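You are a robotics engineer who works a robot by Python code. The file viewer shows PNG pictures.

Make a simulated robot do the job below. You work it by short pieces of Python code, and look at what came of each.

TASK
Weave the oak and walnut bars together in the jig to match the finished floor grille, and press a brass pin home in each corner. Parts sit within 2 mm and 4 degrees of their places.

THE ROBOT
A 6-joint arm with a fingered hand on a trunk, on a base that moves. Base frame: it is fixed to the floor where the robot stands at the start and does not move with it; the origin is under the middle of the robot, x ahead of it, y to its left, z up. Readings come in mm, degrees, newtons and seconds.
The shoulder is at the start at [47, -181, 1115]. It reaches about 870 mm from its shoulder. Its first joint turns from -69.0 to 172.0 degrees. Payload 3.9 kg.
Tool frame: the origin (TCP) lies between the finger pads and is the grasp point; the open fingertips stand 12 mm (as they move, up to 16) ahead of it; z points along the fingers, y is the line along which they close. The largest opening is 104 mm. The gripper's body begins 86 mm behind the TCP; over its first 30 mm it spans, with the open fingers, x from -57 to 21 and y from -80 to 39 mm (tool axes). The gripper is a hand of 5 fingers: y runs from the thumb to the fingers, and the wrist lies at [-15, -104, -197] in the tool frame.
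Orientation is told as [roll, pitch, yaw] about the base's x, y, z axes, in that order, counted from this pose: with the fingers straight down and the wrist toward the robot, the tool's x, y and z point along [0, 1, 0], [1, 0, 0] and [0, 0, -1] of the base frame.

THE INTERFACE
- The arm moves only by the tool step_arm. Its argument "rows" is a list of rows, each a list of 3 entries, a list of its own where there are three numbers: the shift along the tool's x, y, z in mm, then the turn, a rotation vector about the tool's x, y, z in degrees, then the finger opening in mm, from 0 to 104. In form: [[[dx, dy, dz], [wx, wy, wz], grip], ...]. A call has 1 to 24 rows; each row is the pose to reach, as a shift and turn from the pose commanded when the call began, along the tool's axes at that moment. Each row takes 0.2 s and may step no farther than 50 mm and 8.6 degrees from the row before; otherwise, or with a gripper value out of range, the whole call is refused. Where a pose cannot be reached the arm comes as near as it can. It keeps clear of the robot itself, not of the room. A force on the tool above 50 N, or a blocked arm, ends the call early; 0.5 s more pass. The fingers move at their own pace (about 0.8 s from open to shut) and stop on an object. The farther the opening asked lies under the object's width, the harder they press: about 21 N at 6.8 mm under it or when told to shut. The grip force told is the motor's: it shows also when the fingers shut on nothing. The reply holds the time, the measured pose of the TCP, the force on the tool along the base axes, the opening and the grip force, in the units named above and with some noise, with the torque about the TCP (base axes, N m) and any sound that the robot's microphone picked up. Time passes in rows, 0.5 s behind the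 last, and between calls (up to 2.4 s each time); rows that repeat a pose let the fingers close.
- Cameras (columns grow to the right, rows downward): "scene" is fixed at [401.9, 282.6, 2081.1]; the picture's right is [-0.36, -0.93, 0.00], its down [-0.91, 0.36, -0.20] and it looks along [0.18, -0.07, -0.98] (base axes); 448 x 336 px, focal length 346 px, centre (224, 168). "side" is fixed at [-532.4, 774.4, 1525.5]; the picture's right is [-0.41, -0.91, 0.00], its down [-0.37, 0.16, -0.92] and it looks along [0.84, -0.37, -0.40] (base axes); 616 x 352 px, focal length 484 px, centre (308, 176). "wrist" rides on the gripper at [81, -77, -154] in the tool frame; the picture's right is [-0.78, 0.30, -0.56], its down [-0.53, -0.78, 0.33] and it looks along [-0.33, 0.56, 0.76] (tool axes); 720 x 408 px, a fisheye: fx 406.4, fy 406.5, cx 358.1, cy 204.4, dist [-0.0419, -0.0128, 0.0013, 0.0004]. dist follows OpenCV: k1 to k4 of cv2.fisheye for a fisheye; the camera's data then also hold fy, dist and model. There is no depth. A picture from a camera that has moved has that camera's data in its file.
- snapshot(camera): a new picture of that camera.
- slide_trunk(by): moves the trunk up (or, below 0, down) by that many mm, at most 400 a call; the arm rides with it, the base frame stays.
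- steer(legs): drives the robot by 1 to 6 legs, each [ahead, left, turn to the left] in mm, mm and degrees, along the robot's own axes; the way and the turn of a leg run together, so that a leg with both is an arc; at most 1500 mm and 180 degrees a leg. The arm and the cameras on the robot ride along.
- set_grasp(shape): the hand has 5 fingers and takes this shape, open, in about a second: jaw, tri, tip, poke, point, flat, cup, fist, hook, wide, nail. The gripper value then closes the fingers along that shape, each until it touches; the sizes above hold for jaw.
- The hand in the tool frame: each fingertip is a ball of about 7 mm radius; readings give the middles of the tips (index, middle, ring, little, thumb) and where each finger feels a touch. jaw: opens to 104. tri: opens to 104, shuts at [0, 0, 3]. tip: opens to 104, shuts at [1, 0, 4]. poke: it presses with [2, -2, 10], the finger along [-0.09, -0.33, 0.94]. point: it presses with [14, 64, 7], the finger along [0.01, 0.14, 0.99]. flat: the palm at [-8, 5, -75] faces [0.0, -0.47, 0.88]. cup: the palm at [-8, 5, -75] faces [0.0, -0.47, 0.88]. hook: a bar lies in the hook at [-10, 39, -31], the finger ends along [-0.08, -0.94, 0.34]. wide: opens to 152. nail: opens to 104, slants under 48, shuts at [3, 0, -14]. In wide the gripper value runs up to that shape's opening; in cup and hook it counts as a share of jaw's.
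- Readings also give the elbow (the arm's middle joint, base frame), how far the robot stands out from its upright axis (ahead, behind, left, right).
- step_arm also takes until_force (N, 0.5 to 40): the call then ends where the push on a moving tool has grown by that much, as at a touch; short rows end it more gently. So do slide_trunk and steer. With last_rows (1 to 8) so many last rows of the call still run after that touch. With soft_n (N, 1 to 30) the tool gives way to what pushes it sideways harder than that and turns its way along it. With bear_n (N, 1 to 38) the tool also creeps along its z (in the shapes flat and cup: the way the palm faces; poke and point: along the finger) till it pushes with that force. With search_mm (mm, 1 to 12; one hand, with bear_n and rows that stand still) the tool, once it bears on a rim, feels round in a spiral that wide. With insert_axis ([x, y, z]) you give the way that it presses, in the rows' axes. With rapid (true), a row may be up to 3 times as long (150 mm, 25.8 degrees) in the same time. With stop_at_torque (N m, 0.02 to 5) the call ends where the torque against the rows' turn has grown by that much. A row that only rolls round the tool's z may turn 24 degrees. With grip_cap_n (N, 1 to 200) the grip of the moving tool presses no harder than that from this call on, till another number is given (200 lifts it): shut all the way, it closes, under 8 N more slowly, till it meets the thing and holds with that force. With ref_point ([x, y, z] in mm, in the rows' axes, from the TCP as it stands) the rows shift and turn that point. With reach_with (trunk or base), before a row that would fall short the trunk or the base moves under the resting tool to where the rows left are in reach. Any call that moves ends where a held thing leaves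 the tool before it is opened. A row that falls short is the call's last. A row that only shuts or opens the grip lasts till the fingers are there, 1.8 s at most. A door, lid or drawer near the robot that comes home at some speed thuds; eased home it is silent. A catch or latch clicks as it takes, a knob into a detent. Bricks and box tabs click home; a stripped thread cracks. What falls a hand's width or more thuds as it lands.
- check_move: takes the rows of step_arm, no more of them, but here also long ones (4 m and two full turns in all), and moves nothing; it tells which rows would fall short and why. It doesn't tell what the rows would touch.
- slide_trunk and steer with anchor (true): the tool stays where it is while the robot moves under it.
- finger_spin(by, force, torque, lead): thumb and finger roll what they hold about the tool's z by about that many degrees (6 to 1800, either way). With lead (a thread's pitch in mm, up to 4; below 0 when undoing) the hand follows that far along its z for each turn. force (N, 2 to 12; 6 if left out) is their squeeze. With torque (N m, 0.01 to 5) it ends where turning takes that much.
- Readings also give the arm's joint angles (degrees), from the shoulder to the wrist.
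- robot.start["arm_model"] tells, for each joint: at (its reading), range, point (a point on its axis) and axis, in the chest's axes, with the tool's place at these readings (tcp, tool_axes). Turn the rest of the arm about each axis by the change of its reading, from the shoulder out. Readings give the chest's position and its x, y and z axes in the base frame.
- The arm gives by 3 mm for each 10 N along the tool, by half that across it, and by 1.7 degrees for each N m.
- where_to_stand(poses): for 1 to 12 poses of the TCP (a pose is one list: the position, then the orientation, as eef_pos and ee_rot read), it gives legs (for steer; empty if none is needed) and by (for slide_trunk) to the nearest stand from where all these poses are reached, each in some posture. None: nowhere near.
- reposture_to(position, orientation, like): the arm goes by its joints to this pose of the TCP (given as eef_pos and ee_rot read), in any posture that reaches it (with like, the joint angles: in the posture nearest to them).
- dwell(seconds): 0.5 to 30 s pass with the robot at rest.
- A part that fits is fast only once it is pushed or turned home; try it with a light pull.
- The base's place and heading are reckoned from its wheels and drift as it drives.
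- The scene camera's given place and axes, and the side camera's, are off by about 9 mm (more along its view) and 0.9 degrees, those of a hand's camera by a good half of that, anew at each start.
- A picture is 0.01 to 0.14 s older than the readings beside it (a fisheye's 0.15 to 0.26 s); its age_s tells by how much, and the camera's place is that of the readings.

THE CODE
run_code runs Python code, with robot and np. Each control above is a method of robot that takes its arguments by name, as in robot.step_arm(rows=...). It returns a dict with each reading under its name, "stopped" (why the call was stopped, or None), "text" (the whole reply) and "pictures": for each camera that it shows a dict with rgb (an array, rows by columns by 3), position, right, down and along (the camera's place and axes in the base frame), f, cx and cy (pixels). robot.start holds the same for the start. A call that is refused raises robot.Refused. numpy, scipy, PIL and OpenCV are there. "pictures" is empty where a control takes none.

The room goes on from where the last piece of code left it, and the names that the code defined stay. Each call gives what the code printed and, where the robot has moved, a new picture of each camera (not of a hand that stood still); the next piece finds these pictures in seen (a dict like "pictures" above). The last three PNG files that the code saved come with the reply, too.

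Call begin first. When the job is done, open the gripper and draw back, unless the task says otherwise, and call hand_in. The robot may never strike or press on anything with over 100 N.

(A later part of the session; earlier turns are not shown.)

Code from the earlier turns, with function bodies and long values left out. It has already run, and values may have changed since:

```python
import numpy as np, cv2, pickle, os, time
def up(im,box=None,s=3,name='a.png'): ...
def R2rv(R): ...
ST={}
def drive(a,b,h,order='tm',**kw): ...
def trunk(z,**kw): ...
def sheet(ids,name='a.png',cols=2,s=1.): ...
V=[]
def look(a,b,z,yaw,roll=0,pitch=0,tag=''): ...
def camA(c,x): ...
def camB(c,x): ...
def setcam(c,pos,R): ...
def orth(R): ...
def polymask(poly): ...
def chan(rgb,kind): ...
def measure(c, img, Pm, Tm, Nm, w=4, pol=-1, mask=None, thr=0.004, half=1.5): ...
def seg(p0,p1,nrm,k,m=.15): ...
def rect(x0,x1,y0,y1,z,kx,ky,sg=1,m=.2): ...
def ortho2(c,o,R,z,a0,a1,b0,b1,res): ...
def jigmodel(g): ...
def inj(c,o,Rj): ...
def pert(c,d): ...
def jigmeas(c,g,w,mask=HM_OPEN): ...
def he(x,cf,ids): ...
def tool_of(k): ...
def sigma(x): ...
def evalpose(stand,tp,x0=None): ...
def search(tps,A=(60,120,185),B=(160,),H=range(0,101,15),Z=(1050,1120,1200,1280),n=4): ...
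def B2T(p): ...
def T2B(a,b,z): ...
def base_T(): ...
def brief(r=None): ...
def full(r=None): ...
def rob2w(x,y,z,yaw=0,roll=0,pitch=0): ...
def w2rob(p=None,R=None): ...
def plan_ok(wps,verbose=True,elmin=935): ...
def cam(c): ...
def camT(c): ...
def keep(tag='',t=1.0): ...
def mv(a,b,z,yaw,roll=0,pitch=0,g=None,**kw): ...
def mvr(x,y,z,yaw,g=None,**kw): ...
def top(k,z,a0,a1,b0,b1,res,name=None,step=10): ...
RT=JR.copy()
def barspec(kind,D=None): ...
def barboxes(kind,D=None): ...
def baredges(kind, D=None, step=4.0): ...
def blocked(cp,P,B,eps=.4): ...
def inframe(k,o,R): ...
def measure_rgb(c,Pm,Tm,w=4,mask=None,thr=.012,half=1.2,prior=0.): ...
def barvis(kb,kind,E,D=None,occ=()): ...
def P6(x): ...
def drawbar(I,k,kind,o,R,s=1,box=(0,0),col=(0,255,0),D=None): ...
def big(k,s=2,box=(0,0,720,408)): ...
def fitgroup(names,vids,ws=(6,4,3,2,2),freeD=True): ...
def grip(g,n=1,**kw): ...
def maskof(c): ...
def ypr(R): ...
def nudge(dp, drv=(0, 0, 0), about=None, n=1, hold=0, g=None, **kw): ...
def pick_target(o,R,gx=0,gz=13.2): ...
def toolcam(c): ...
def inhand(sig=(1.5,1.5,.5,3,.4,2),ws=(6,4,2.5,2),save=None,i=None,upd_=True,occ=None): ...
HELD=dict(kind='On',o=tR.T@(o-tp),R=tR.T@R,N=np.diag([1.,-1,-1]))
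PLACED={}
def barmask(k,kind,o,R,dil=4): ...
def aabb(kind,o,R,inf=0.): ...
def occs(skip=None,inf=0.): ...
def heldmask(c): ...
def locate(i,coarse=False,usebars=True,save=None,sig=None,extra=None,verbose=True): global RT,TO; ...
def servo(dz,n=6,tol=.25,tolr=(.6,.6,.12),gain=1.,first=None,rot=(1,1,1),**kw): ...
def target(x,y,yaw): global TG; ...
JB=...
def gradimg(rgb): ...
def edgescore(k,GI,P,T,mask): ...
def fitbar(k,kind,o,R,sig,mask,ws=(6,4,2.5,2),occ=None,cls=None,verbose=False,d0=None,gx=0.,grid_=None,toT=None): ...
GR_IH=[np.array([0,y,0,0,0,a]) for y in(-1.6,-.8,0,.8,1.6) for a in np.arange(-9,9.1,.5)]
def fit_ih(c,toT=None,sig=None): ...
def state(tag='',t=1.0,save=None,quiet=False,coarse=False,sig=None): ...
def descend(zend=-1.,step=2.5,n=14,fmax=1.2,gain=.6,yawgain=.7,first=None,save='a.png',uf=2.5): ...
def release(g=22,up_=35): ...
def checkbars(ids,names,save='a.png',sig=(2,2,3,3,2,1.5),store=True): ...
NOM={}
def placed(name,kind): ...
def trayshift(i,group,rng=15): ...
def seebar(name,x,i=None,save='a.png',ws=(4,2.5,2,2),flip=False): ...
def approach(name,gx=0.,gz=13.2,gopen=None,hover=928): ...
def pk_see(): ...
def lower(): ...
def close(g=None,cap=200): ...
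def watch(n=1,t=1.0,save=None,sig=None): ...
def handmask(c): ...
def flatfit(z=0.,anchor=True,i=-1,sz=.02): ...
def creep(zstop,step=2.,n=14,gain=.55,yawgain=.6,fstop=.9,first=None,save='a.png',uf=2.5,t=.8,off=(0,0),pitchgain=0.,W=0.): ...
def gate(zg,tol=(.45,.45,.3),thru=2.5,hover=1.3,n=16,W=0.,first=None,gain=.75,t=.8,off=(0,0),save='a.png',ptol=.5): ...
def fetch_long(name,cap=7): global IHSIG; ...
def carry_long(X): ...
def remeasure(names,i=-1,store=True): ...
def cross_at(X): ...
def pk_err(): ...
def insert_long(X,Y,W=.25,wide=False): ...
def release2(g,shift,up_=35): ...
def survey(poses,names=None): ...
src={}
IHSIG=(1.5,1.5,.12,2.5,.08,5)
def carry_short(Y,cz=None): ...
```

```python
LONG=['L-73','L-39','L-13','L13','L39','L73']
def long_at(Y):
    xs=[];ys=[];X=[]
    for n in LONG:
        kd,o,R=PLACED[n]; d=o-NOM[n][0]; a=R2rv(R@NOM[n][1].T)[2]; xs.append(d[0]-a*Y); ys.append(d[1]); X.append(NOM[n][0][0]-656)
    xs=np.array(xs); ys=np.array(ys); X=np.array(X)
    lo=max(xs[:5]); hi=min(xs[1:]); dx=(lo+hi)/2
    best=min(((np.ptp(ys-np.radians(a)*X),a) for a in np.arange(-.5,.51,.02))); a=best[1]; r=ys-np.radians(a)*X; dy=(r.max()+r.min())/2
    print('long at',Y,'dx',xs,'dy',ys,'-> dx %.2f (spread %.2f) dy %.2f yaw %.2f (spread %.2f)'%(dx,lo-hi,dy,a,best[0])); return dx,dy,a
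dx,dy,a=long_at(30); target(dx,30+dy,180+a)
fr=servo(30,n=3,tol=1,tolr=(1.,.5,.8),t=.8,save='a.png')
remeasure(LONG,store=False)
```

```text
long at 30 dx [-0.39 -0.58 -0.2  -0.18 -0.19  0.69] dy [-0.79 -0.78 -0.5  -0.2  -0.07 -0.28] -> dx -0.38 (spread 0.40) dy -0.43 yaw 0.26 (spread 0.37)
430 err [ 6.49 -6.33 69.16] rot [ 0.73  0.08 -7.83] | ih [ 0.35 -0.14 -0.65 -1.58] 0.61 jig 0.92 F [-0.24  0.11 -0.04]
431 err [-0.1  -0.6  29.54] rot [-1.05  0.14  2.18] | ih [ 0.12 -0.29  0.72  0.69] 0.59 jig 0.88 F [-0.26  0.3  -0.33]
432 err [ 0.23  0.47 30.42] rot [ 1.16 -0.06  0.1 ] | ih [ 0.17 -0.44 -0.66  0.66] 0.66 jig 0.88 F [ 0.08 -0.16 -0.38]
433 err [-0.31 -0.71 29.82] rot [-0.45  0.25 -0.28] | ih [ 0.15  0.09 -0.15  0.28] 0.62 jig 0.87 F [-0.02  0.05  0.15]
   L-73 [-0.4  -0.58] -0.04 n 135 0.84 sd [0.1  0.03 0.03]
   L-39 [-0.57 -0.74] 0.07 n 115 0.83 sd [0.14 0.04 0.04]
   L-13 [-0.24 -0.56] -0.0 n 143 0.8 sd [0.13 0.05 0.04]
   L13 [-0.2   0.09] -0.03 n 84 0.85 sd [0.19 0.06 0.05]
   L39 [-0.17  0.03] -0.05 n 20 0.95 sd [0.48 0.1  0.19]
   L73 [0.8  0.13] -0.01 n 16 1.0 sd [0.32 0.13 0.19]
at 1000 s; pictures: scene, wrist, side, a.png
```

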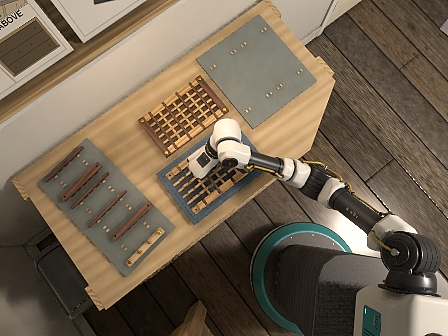

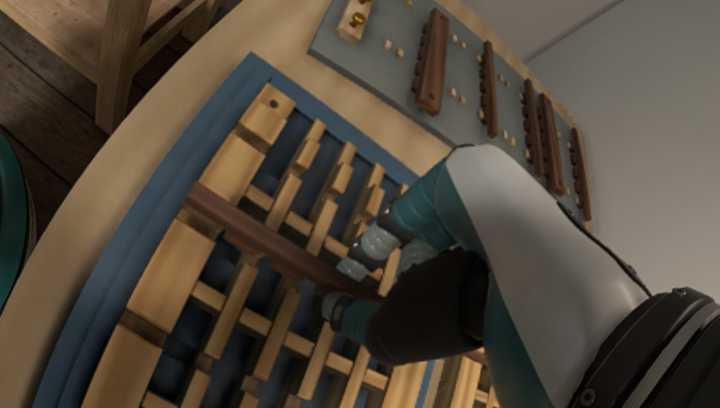

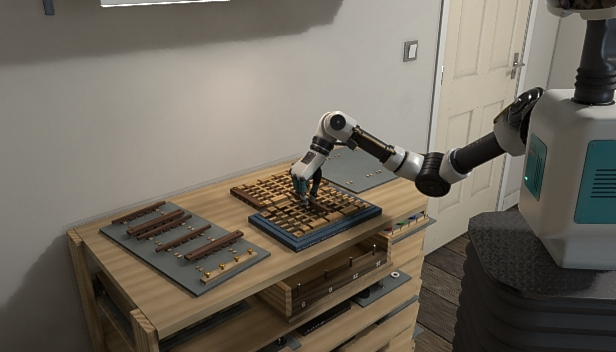

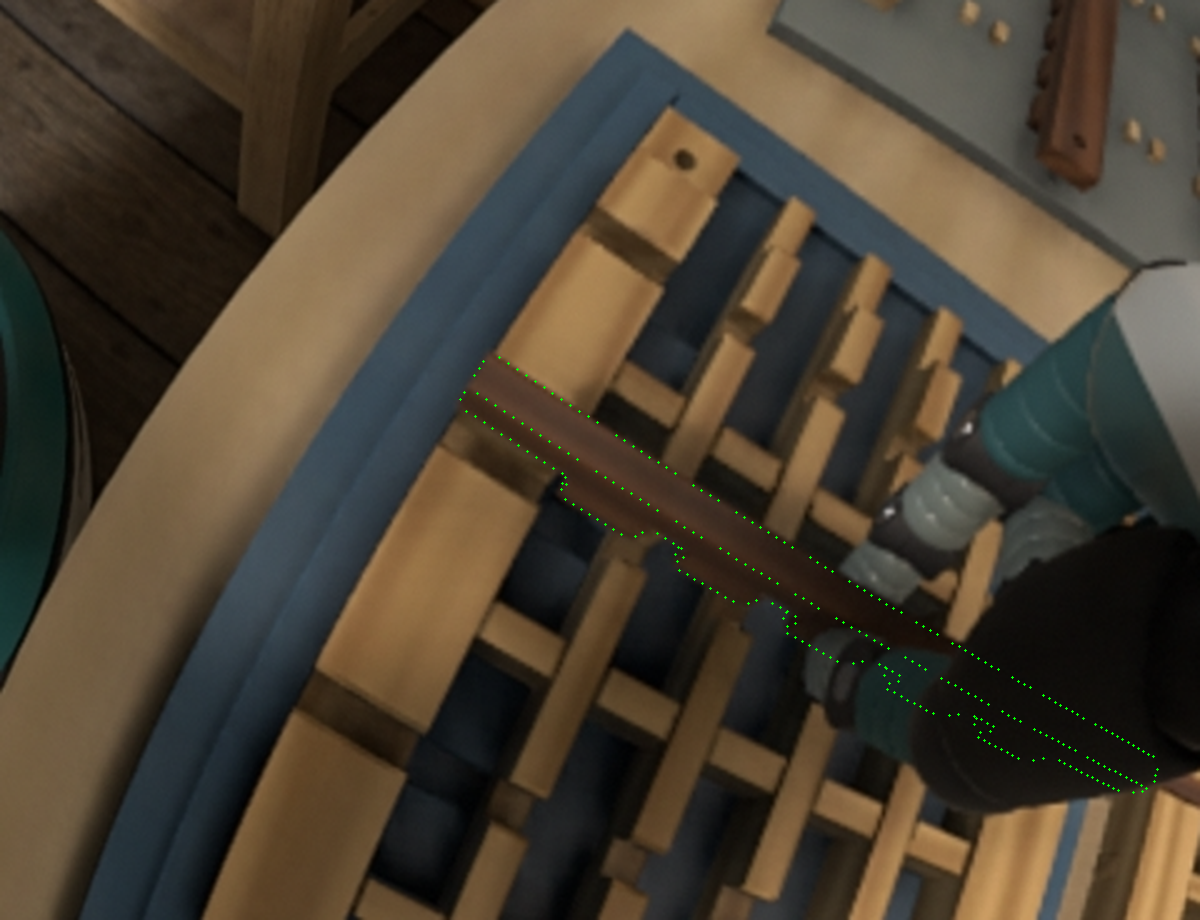

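```python
target(-0.38,30-0.33,180.28)
fr=creep(21.5,step=4,W=.12)
fr=gate(18.7,tol=(.5,.7,.6),W=.12,first=fr,hover=2,thru=3,ptol=.6)
if fr is not None: fr=creep(11.3,first=fr,W=.12)
```

```text
434 err [-0.38 -0.7  29.83] rot [-0.79  0.25 -0.18] | ih [ 0.2  -0.03  0.2   0.39] 0.64 jig 0.85 F [-0.06  0.18 -0.44]
435 err [ 0.38 -0.63 26.59] rot [-1.01  0.29 -0.32] | ih [0.16 0.12 0.4  0.27] 0.65 jig 0.86 F [0.18 0.34 0.12]
436 err [-0.57  0.18 22.22] rot [-1.21  0.2  -0.  ] | ih [ 0.12 -0.19  0.61  0.58] 0.69 jig 0.87 F [-0.01  0.06 -0.21]
437 err [-0.51  0.08 21.29] rot [-1.41  0.28  0.26] | ih [ 0.18 -0.4   0.81  0.84] 0.56 jig 0.87 F [-0.08 -0.02 -0.04]
438 err [ 0.07  0.76 21.35] rot [-1.12  0.25  0.1 ] | ih [ 0.24 -0.36  0.54  0.69] 0.65 jig 0.86 F [ 0.18  0.16 -0.23]
439 err [ 0.15  0.57 20.28] rot [-1.48  0.3   0.39] | ih [ 0.22 -0.57  0.87  0.98] 0.67 jig 0.87 F [ 0.01  0.07 -0.15]
  go
440 err [ 1.4   0.07 15.47] rot [-2.49  0.27  2.24] | ih [-0.99 -0.56  1.88  2.83] 0.75 jig 0.87 F [-0.04 -0.1  -0.18]
  through
441 err [ 0.62 -0.4  14.36] rot [-2.61  0.23  2.28] | ih [-0.96 -0.49  1.88  3.93] 0.74 jig 0.88 F [-0.2   0.1   0.08]
442 err [-0.26 -0.15 12.17] rot [-2.67  0.43  2.26] | ih [-0.46 -0.66  1.94  5.45] 0.73 jig 0.87 F [ 0.2  -0.01  0.08]
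443 err [-0.34 -0.67 11.16] rot [-2.85  0.51  1.29] | ih [-0.29 -0.57  2.14  5.5 ] 0.73 jig 0.86 F [ 0.63  0.02 -0.38]
at 1013 s; pictures: scene, wrist, side, a.png
```

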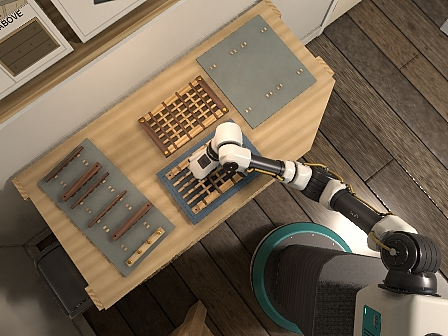

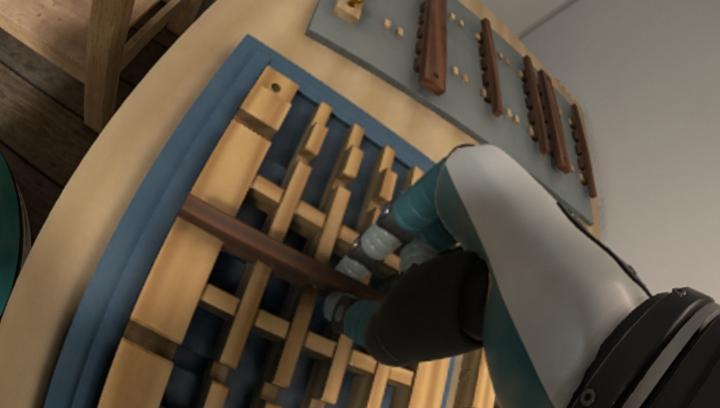

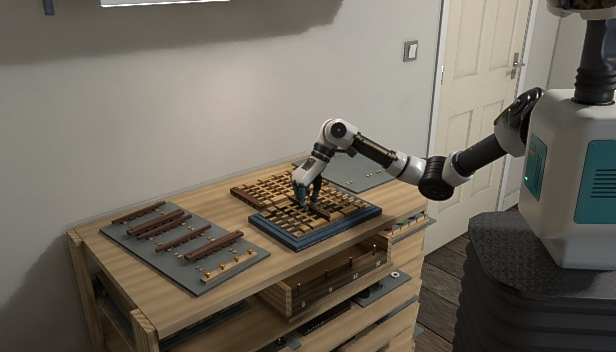

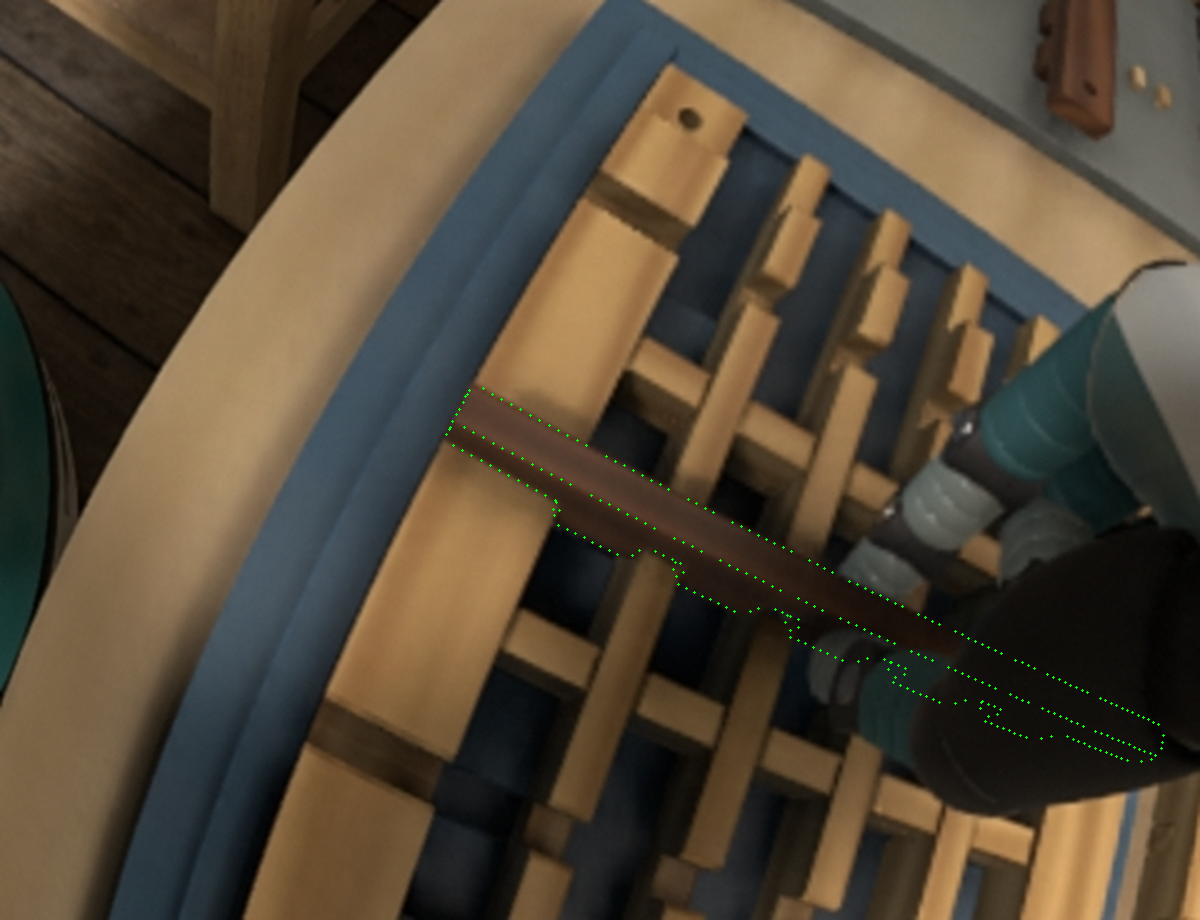

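```python
open('h31.py','w').write('''
def state(tag='',t=1.0,save=None,quiet=False,coarse=False,sig=None):
    i=keep(tag,t); c=V[i]
    o,R,inf=fit_ih(c,tool_of(camT(c)),sig)
    k=locate(i,verbose=False,coarse=coarse); tp,tR=tool_of(k); ob=tp+tR@o; Rb=tR@R
    h=np.array([0,0,REFH[0]])
    to,tRr=TG['o'],TG['R']; e=ob+Rb@h-h-to; er=np.degrees(R2rv(Rb@tRr.T)); F=RT.T@np.array(c['F'])
    if not quiet: print(i,'err',e,'rot',er,'| ih',inf['d'][[0,1,3,5]],inf['inl'],'jig',round(c['inl'],2),'F',F)
    if save:
        box=(0,40,480,408); I=big(k,2.5,box); drawbar(I,k,HELD['kind'],ob,Rb,2.5,box[:2]); I.save(save)
    ST['bar']=(ob+Rb@h,Rb); ST['k']=k; ST['inf']=inf; ST['Fm']=F
    return e,er
REFH=[11.]
''')
exec(open('h31.py').read())
fr=state(t=.6); e,er=fr
r=nudge([-e[0]*.7,-e[1]*.7,0],[-er[0]*.6,-er[1]*.7,-er[2]*.9],about=ST['bar'][0],until_force=3)
fr=state(t=.8,save='a.png')
```

```text
444 err [-0.25 -0.08 11.15] rot [-3.46  0.51  1.35] | ih [-0.14 -0.54  2.76  5.55] 0.74 jig 0.82 F [ 0.96 -0.36  0.13]
445 err [-1.28  0.76 11.33] rot [-2.23 -0.01 -0.27] | ih [ 1.08 -0.31  3.21  5.17] 0.65 jig 0.82 F [ 0.68 -0.48 -0.38]
at 1015 s; pictures: scene, wrist, side, a.png
```

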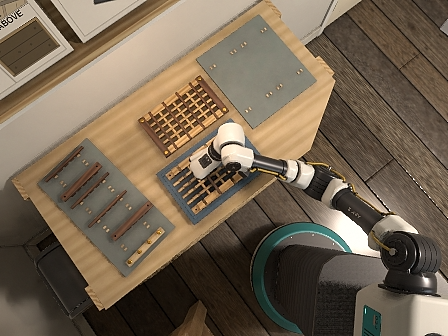

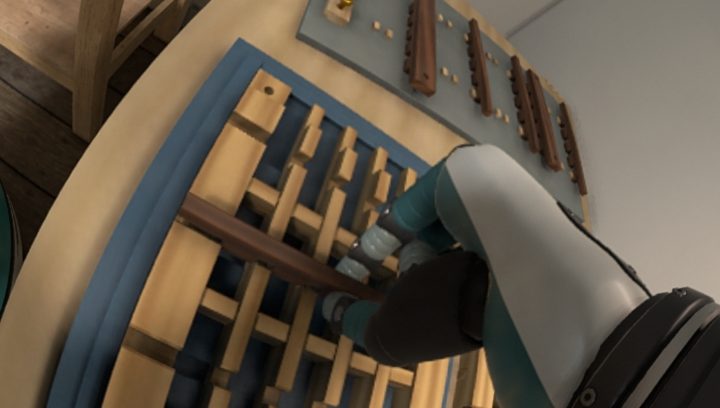

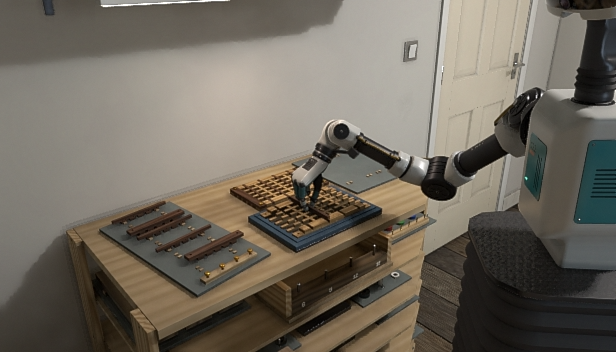

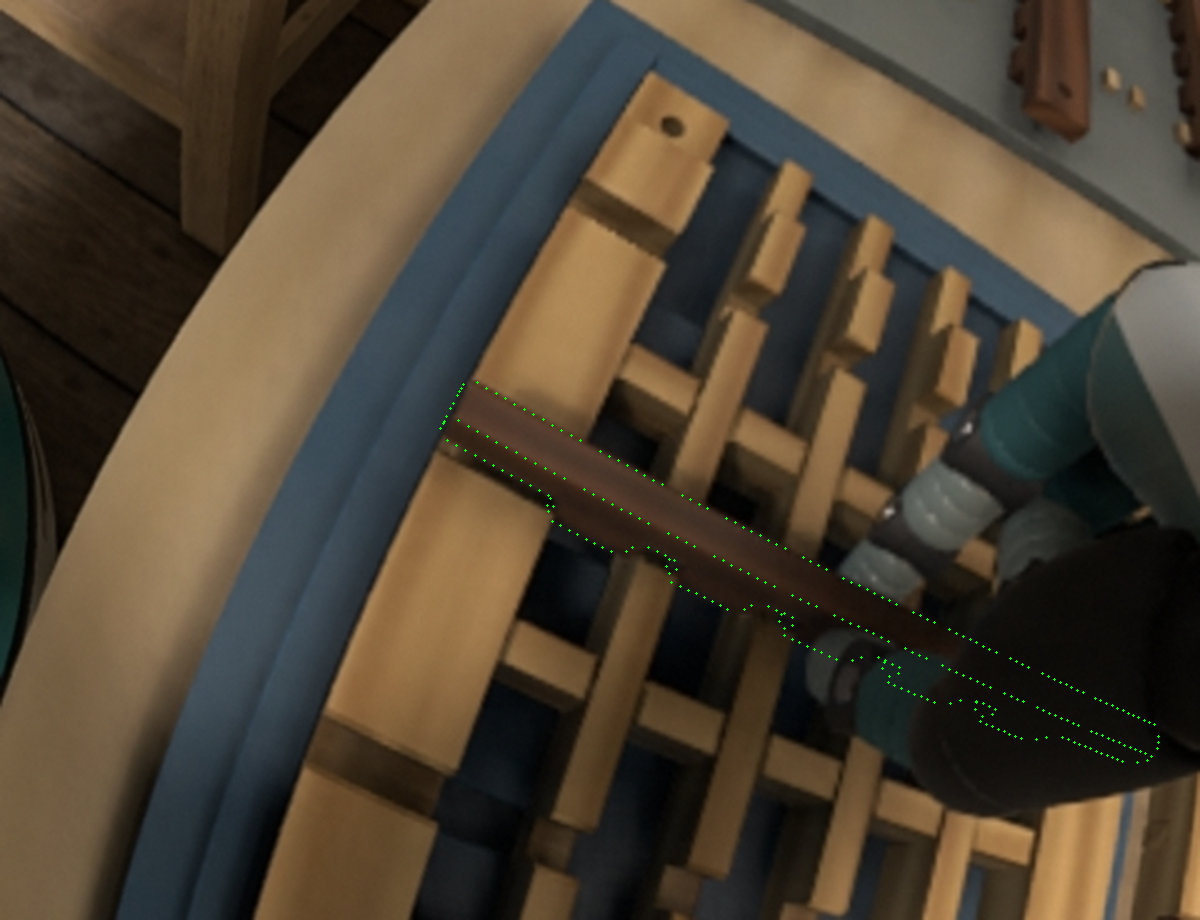

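```python
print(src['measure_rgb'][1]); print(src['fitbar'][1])
g=(255*(V[-1]['rgb']/255.)**.55).astype(np.uint8)
up(g,(165,175,405,345),5,'b.png'); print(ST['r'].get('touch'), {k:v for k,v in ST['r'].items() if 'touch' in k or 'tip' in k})
```

```text
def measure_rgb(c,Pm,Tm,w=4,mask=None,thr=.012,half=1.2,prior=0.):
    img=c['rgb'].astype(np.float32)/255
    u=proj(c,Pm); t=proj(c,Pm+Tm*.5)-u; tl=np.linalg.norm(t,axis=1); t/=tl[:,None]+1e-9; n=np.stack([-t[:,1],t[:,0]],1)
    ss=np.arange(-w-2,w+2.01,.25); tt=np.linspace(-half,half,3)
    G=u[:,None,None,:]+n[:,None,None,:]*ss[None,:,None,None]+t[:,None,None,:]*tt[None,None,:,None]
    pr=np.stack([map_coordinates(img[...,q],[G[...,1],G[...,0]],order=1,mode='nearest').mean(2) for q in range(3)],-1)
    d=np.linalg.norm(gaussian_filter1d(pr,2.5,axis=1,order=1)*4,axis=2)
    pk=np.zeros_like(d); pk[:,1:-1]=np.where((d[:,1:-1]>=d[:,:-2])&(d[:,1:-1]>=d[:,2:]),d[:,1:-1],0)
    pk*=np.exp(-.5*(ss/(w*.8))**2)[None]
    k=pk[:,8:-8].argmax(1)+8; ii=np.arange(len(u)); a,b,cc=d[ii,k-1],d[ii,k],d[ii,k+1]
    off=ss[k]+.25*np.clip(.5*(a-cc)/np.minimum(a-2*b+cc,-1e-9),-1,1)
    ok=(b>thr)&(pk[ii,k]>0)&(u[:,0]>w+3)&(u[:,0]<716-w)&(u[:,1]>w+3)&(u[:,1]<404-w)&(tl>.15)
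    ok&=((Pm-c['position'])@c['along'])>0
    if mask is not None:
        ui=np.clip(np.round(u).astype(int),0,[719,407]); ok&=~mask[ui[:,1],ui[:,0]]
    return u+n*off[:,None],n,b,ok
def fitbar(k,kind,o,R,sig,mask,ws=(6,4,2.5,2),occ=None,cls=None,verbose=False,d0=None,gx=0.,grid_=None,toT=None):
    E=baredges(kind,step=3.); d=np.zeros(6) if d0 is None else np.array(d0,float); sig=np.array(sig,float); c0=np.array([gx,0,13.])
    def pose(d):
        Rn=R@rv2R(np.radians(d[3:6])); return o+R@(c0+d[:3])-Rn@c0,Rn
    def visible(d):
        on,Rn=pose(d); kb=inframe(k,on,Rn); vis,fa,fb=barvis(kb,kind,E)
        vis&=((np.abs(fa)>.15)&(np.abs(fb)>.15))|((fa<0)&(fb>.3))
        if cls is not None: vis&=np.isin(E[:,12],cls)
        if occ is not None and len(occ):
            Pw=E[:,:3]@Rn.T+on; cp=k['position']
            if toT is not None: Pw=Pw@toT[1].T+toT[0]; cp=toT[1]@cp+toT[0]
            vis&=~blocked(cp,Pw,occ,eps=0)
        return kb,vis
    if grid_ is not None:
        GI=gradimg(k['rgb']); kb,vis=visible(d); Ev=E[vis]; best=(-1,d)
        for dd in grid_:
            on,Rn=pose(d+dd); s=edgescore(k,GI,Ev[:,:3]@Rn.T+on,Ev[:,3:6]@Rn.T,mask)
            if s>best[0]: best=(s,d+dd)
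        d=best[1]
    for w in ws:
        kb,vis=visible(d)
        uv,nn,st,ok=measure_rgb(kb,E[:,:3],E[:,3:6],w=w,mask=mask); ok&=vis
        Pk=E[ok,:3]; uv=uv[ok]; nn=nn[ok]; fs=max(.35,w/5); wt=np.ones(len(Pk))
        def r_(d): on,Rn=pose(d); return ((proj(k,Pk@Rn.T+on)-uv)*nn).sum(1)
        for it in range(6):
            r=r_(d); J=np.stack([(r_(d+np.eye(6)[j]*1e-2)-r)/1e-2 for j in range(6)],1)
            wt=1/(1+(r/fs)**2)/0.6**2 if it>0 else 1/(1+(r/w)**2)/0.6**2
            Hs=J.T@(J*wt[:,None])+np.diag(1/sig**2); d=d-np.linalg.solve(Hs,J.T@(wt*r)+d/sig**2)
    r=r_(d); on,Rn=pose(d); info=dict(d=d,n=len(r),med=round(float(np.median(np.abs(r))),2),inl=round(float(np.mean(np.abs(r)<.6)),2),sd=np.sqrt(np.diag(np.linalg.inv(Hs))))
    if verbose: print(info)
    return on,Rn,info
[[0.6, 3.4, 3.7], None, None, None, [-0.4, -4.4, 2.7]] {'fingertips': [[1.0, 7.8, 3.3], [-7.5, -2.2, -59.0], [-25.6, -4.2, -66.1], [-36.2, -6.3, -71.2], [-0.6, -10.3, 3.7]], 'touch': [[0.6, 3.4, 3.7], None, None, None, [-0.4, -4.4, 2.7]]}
at 1015 s; pictures: b.png
```

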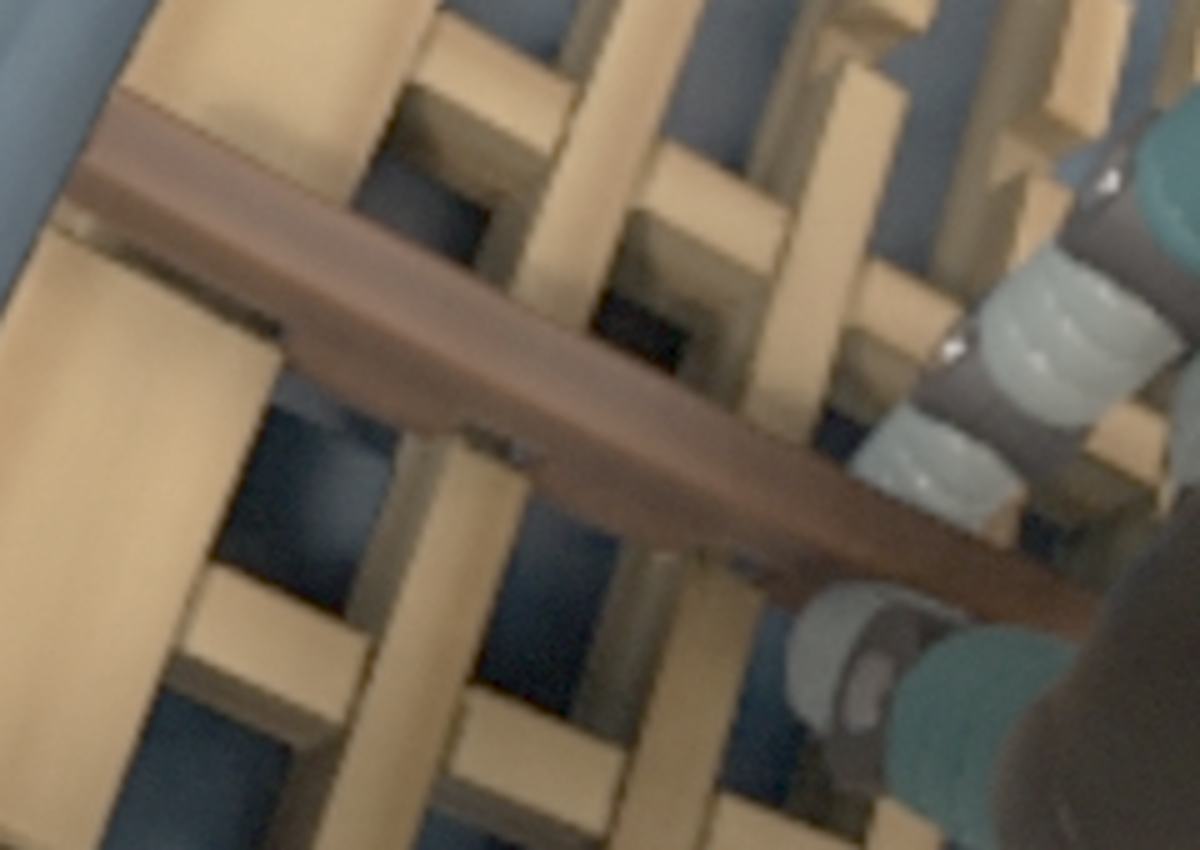

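```python
def enh(rgb,gam=.6,kc=3.):
    g=(rgb/255.)**gam; y=g.mean(2,keepdims=True); return np.clip((y*.7+(g-y)*kc+.1)*255,0,255).astype(np.uint8)
for i in range(433,446):
    c=V[i]; out=[]
    for img in (c['rgb'],enh(c['rgb'])):
        k=dict(toolcam(c),rgb=img); toT=tool_of(dict(c['kT'])) if 'kT' in c else tool_of(camT(c))
        occ=np.concatenate([JB+[-.6,-.6,0,.6,.6,.6],occs(inf=.5)])
        o,R,inf=fitbar(k,'Wn',*HELD['a'],IHSIG,maskof(c),ws=(3,2.5,2,2),gx=0,grid_=GR_IH,occ=occ,toT=toT)
        out.append('%s n%d %.2f'%(inf['d'][[0,1,3,5]],inf['n'],inf['inl']))
    print(i,*out,c['tips'][0],c['tips'][4])
up(enh(V[-1]['rgb']),(165,175,405,345),5,'b.png')
```

```text
433 [ 0.15  0.09 -0.15  0.28] n88 0.62 [ 0.28 -0.79  0.93  1.  ] n88 0.59 [1.0, 7.8, 3.3] [0.5, -9.8, 3.4]
434 [ 0.2  -0.03  0.2   0.39] n90 0.64 [ 0.35 -0.82  0.24  0.99] n88 0.58 [1.0, 7.8, 3.3] [0.5, -9.8, 3.4]
435 [0.16 0.12 0.4  0.27] n86 0.65 [ 0.42 -0.86 -0.01  0.99] n89 0.62 [1.0, 7.8, 3.3] [0.5, -9.8, 3.4]
436 [ 0.12 -0.19  0.61  0.58] n88 0.69 [ 0.31 -0.86  1.02  1.22] n89 0.47 [1.0, 7.8, 3.3] [0.5, -9.8, 3.4]
437 [ 0.18 -0.4   0.81  0.84] n86 0.56 [ 0.32 -0.67  0.57  1.02] n91 0.51 [1.0, 7.8, 3.3] [0.5, -9.8, 3.4]
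438 [ 0.24 -0.36  0.54  0.69] n86 0.65 [ 0.39 -0.74 -0.54  0.93] n89 0.54 [1.0, 7.8, 3.3] [0.5, -9.8, 3.4]
439 [ 0.22 -0.57  0.87  0.98] n88 0.67 [ 0.42 -0.7   0.57  1.1 ] n90 0.44 [1.0, 7.8, 3.3] [0.5, -9.8, 3.4]
440 [-1.05 -0.6   1.72  2.85] n77 0.71 [ 0.46 -0.61  0.78  2.87] n87 0.49 [1.0, 7.8, 3.3] [-0.4, -10.0, 3.2]
441 [-0.89 -0.49  1.88  3.93] n81 0.73 [-1.19 -0.39  0.96  3.81] n84 0.49 [1.0, 7.8, 3.3] [-0.4, -10.0, 3.2]
442 [-0.71 -0.63  1.88  5.39] n73 0.78 [-0.91 -0.46  1.16  5.22] n82 0.56 [1.0, 7.8, 3.3] [-0.4, -10.0, 3.2]
443 [-0.31 -0.57  2.12  5.5 ] n72 0.72 [-0.42 -0.54  1.61  5.47] n79 0.53 [1.0, 7.8, 3.3] [-0.4, -10.0, 3.2]
444 [-0.14 -0.54  2.76  5.55] n73 0.74 [-0.45 -0.71  1.93  5.65] n84 0.51 [1.0, 7.8, 3.3] [-0.6, -10.3, 3.7]
445 [ 1.08 -0.35  2.97  5.17] n81 0.63 [ 0.31 -0.34  2.63  5.15] n86 0.55 [1.0, 7.8, 3.3] [-0.6, -10.3, 3.7]
at 1015 s; pictures: b.png
```

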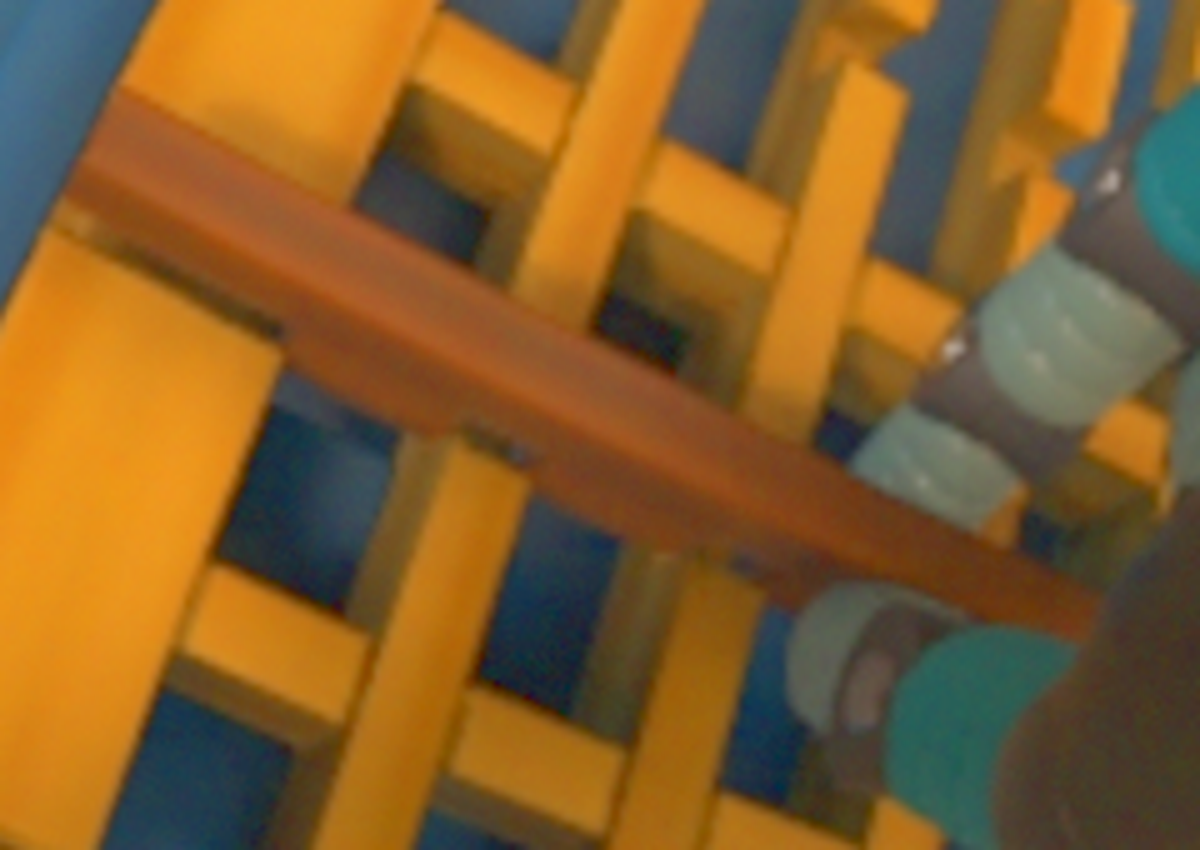

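```python
o,R=HELD['a']; HELD['a']=(o+R@[-.3,0,0],R)
IHSIG=(.12,1.5,.12,2.,.08,6)
fr=gate(9.35,tol=(.45,.35,.3),W=.12,hover=1.5,thru=2.5,ptol=.6,n=5)
```

```text
446 err [ 0.13  0.69 11.34] rot [-2.34 -0.02 -0.29] | ih [-0.02 -0.44  3.32  5.14] 0.77 jig 0.82 F [ 0.63  0.09 -0.15]
447 err [-0.05  0.23 11.46] rot [-1.2  -0.22 -0.51] | ih [-0.08 -0.61  2.6   4.92] 0.71 jig 0.78 F [1.29 1.05 0.24]
448 err [ 0.01  0.04 10.24] rot [ 0.25 -0.3   0.77] | ih [ 0.   -0.84  1.13  5.71] 0.74 jig 0.78 F [ 0.41  0.08 -0.24]
449 err [ 0.03 -0.17 10.17] rot [-0.76 -0.05  0.84] | ih [-0.03 -0.62  2.19  6.51] 0.73 jig 0.79 F [0.29 0.19 0.21]
450 err [ 0.53  0.23 11.27] rot [-1.46  0.11 -0.59] | ih [ 0.02 -0.47  2.87  5.55] 0.68 jig 0.8 F [-0.28  0.49 -0.05]
451 err [-0.17  0.14 11.34] rot [-1.13  0.09 -0.61] | ih [-0.04 -0.55  2.58  5.54] 0.71 jig 0.79 F [1.93 0.73 0.34]
  not through
at 1023 s; pictures: scene, wrist, side, a.png
```

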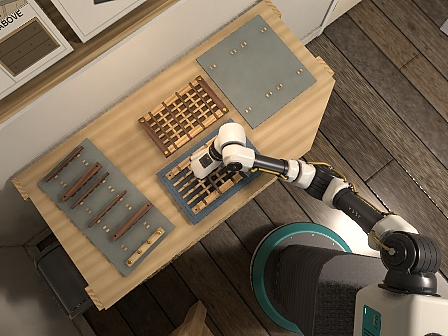

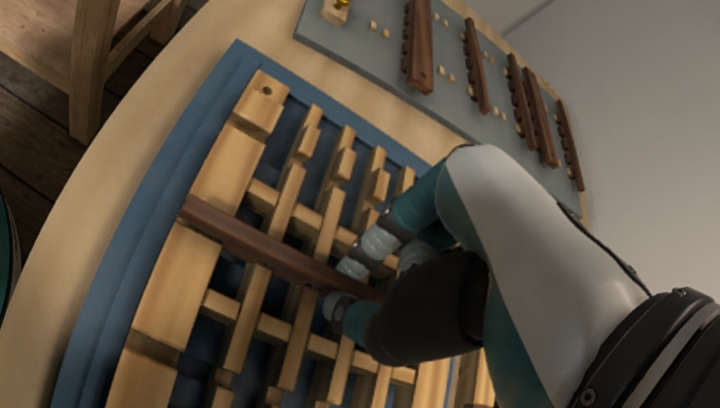

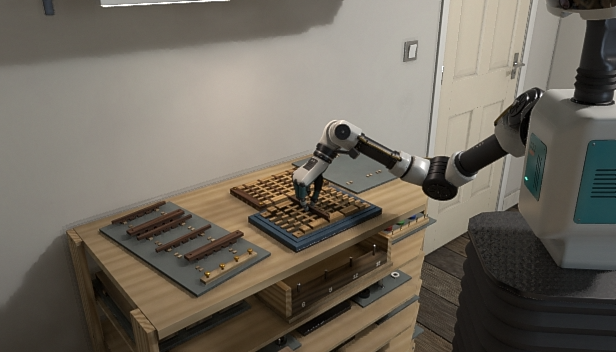

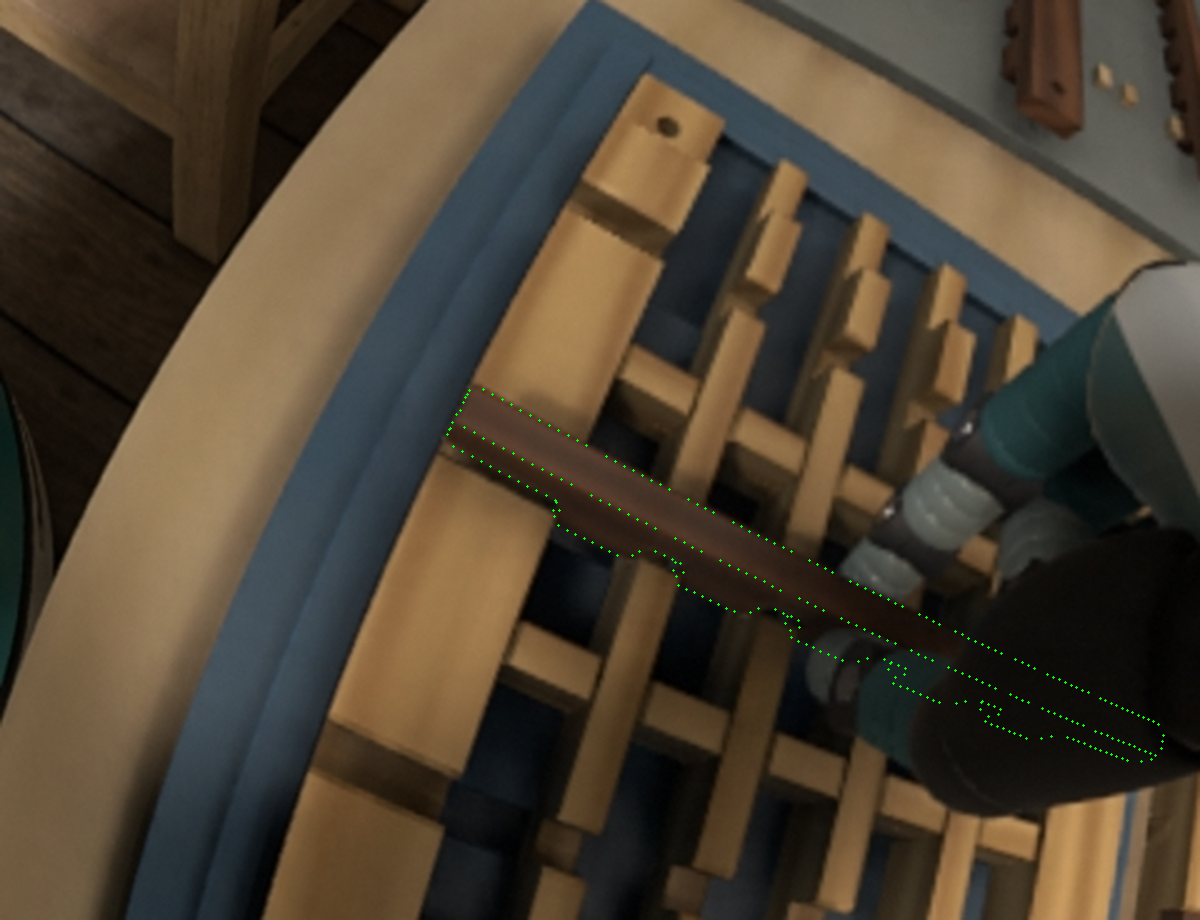

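```python
target(0.15,30-0.33,180.28)
fr=gate(9.35,tol=(.3,.35,.35),W=.12,hover=1.5,thru=2.5,ptol=.6,n=6,gain=.6)
```

```text
452 err [-0.74  0.17 11.32] rot [-1.1   0.1  -0.54] | ih [-0.03 -0.62  2.55  5.61] 0.69 jig 0.77 F [1.91 0.69 0.21]
453 err [-0.55 -0.13 11.54] rot [-0.24  0.15 -0.56] | ih [ 0.01 -0.37  1.67  5.08] 0.65 jig 0.76 F [1.05 1.04 0.59]
  touch, lift
454 err [-0.49 -0.1  11.55] rot [-0.13  0.12 -0.43] | ih [ 0.02 -0.41  1.55  5.2 ] 0.73 jig 0.75 F [ 0.89  0.94 -0.23]
455 err [-0.35 -0.63 11.61] rot [ 0.2  -0.24 -0.16] | ih [ 0.02 -0.15  0.93  4.97] 0.83 jig 0.77 F [ 0.64  0.58 -0.4 ]
456 err [ 0.23  0.11 11.53] rot [ 0.16 -0.23 -4.1 ] | ih [ 0.07 -0.21  0.95  0.96] 0.78 jig 0.68 F [-0.13  0.04 -0.32]
457 err [-0.01 -0.14 11.38] rot [-0.43 -0.12 -0.65] | ih [ 0.04 -0.28  1.54  1.13] 0.68 jig 0.71 F [ 0.1   0.29 -0.03]
458 err [-0.02 -0.26 10.47] rot [-0.3  -0.02 -0.12] | ih [ 0.03 -0.37  1.45  1.15] 0.78 jig 0.68 F [-0.02 -0.16 -0.08]
  not through
at 1031 s; pictures: scene, wrist, side, a.png
```

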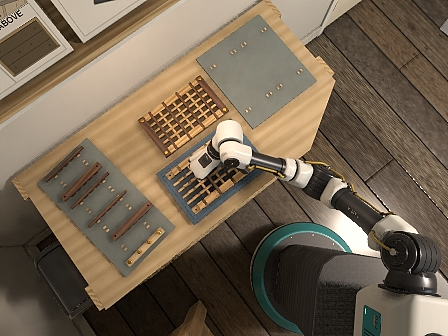

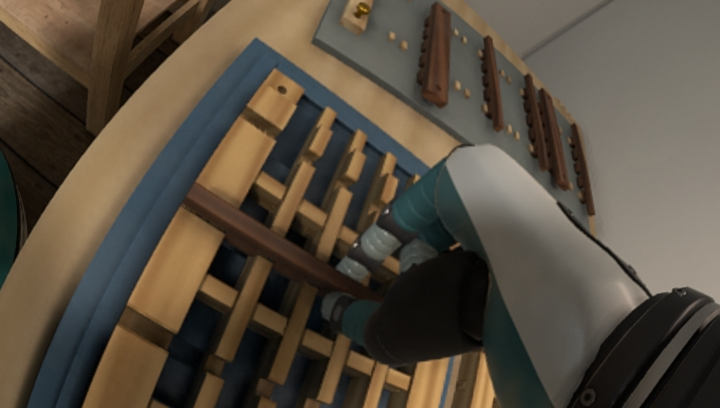

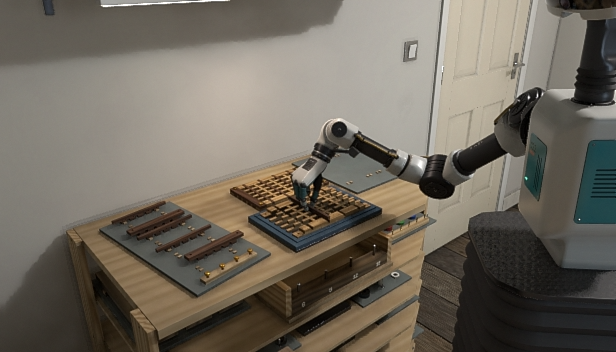

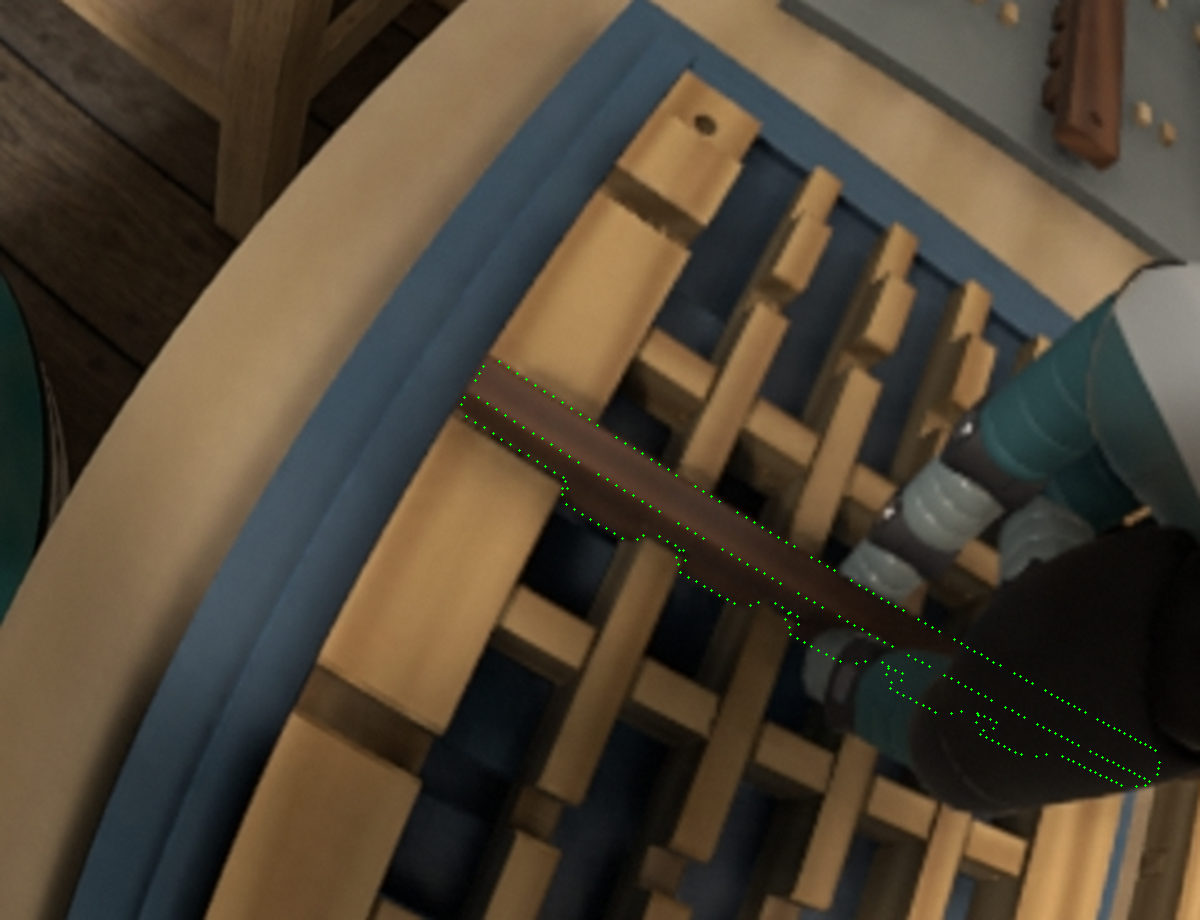

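```python
r=nudge([0,.1,-2.6],about=ST['bar'][0],until_force=2.2); print(r['stopped'])
fr=state(t=.8,save='a.png'); print(ST['r']['touch'],V[-1]['tips'][0],V[-1]['tips'][4])
```

```text
None
459 err [-0.06 -0.42  8.46] rot [ 0.3   0.   -0.13] | ih [ 0.05 -0.44  0.84  1.15] 0.71 jig 0.69 F [-0.13 -0.01 -0.2 ]
[[0.9, 4.3, 4.4], None, None, None, [-0.8, -4.2, 3.7]] [0.7, 7.9, 4.4] [-0.2, -10.8, 3.0]
at 1033 s; pictures: scene, wrist, side, a.png
```

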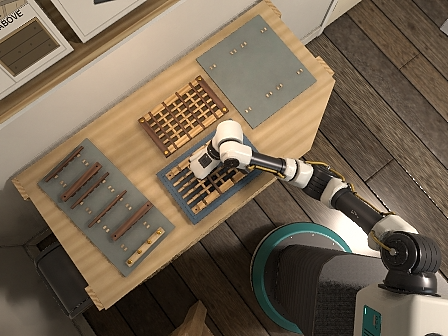

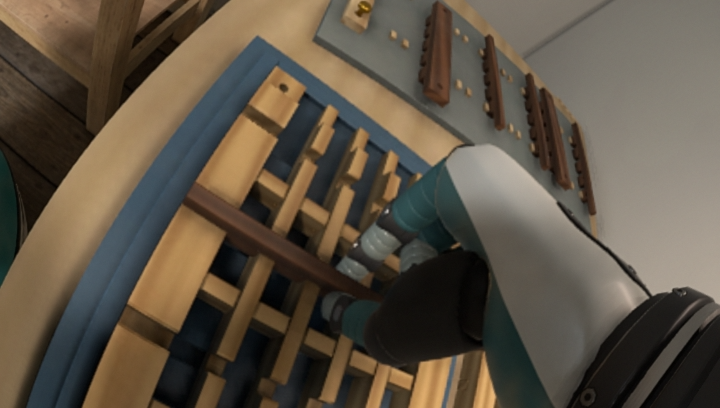

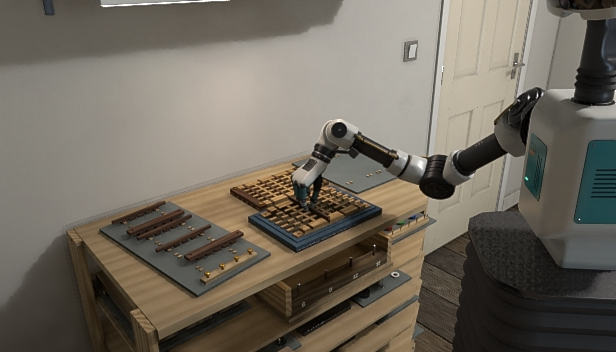

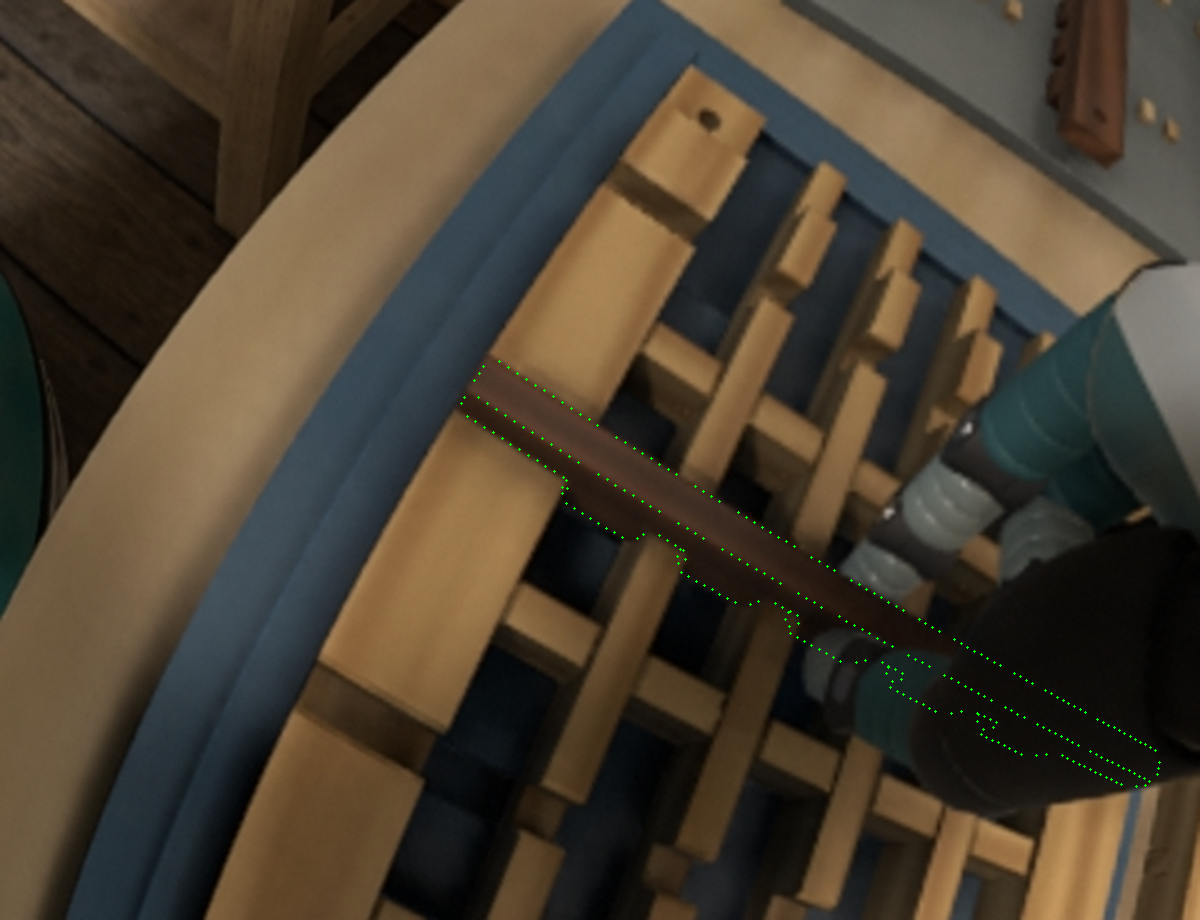

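```python
fr=creep(4,step=2,W=.12,fstop=1.,gain=.4,yawgain=.3,n=3,first=fr)
```

```text
460 err [-0.07 -0.19  7.16] rot [-0.49 -0.05 -0.23] | ih [ 0.04 -0.81  1.59  1.04] 0.7 jig 0.69 F [-0.07  0.04  2.09]
at 1034 s; pictures: scene, wrist, side, a.png
```

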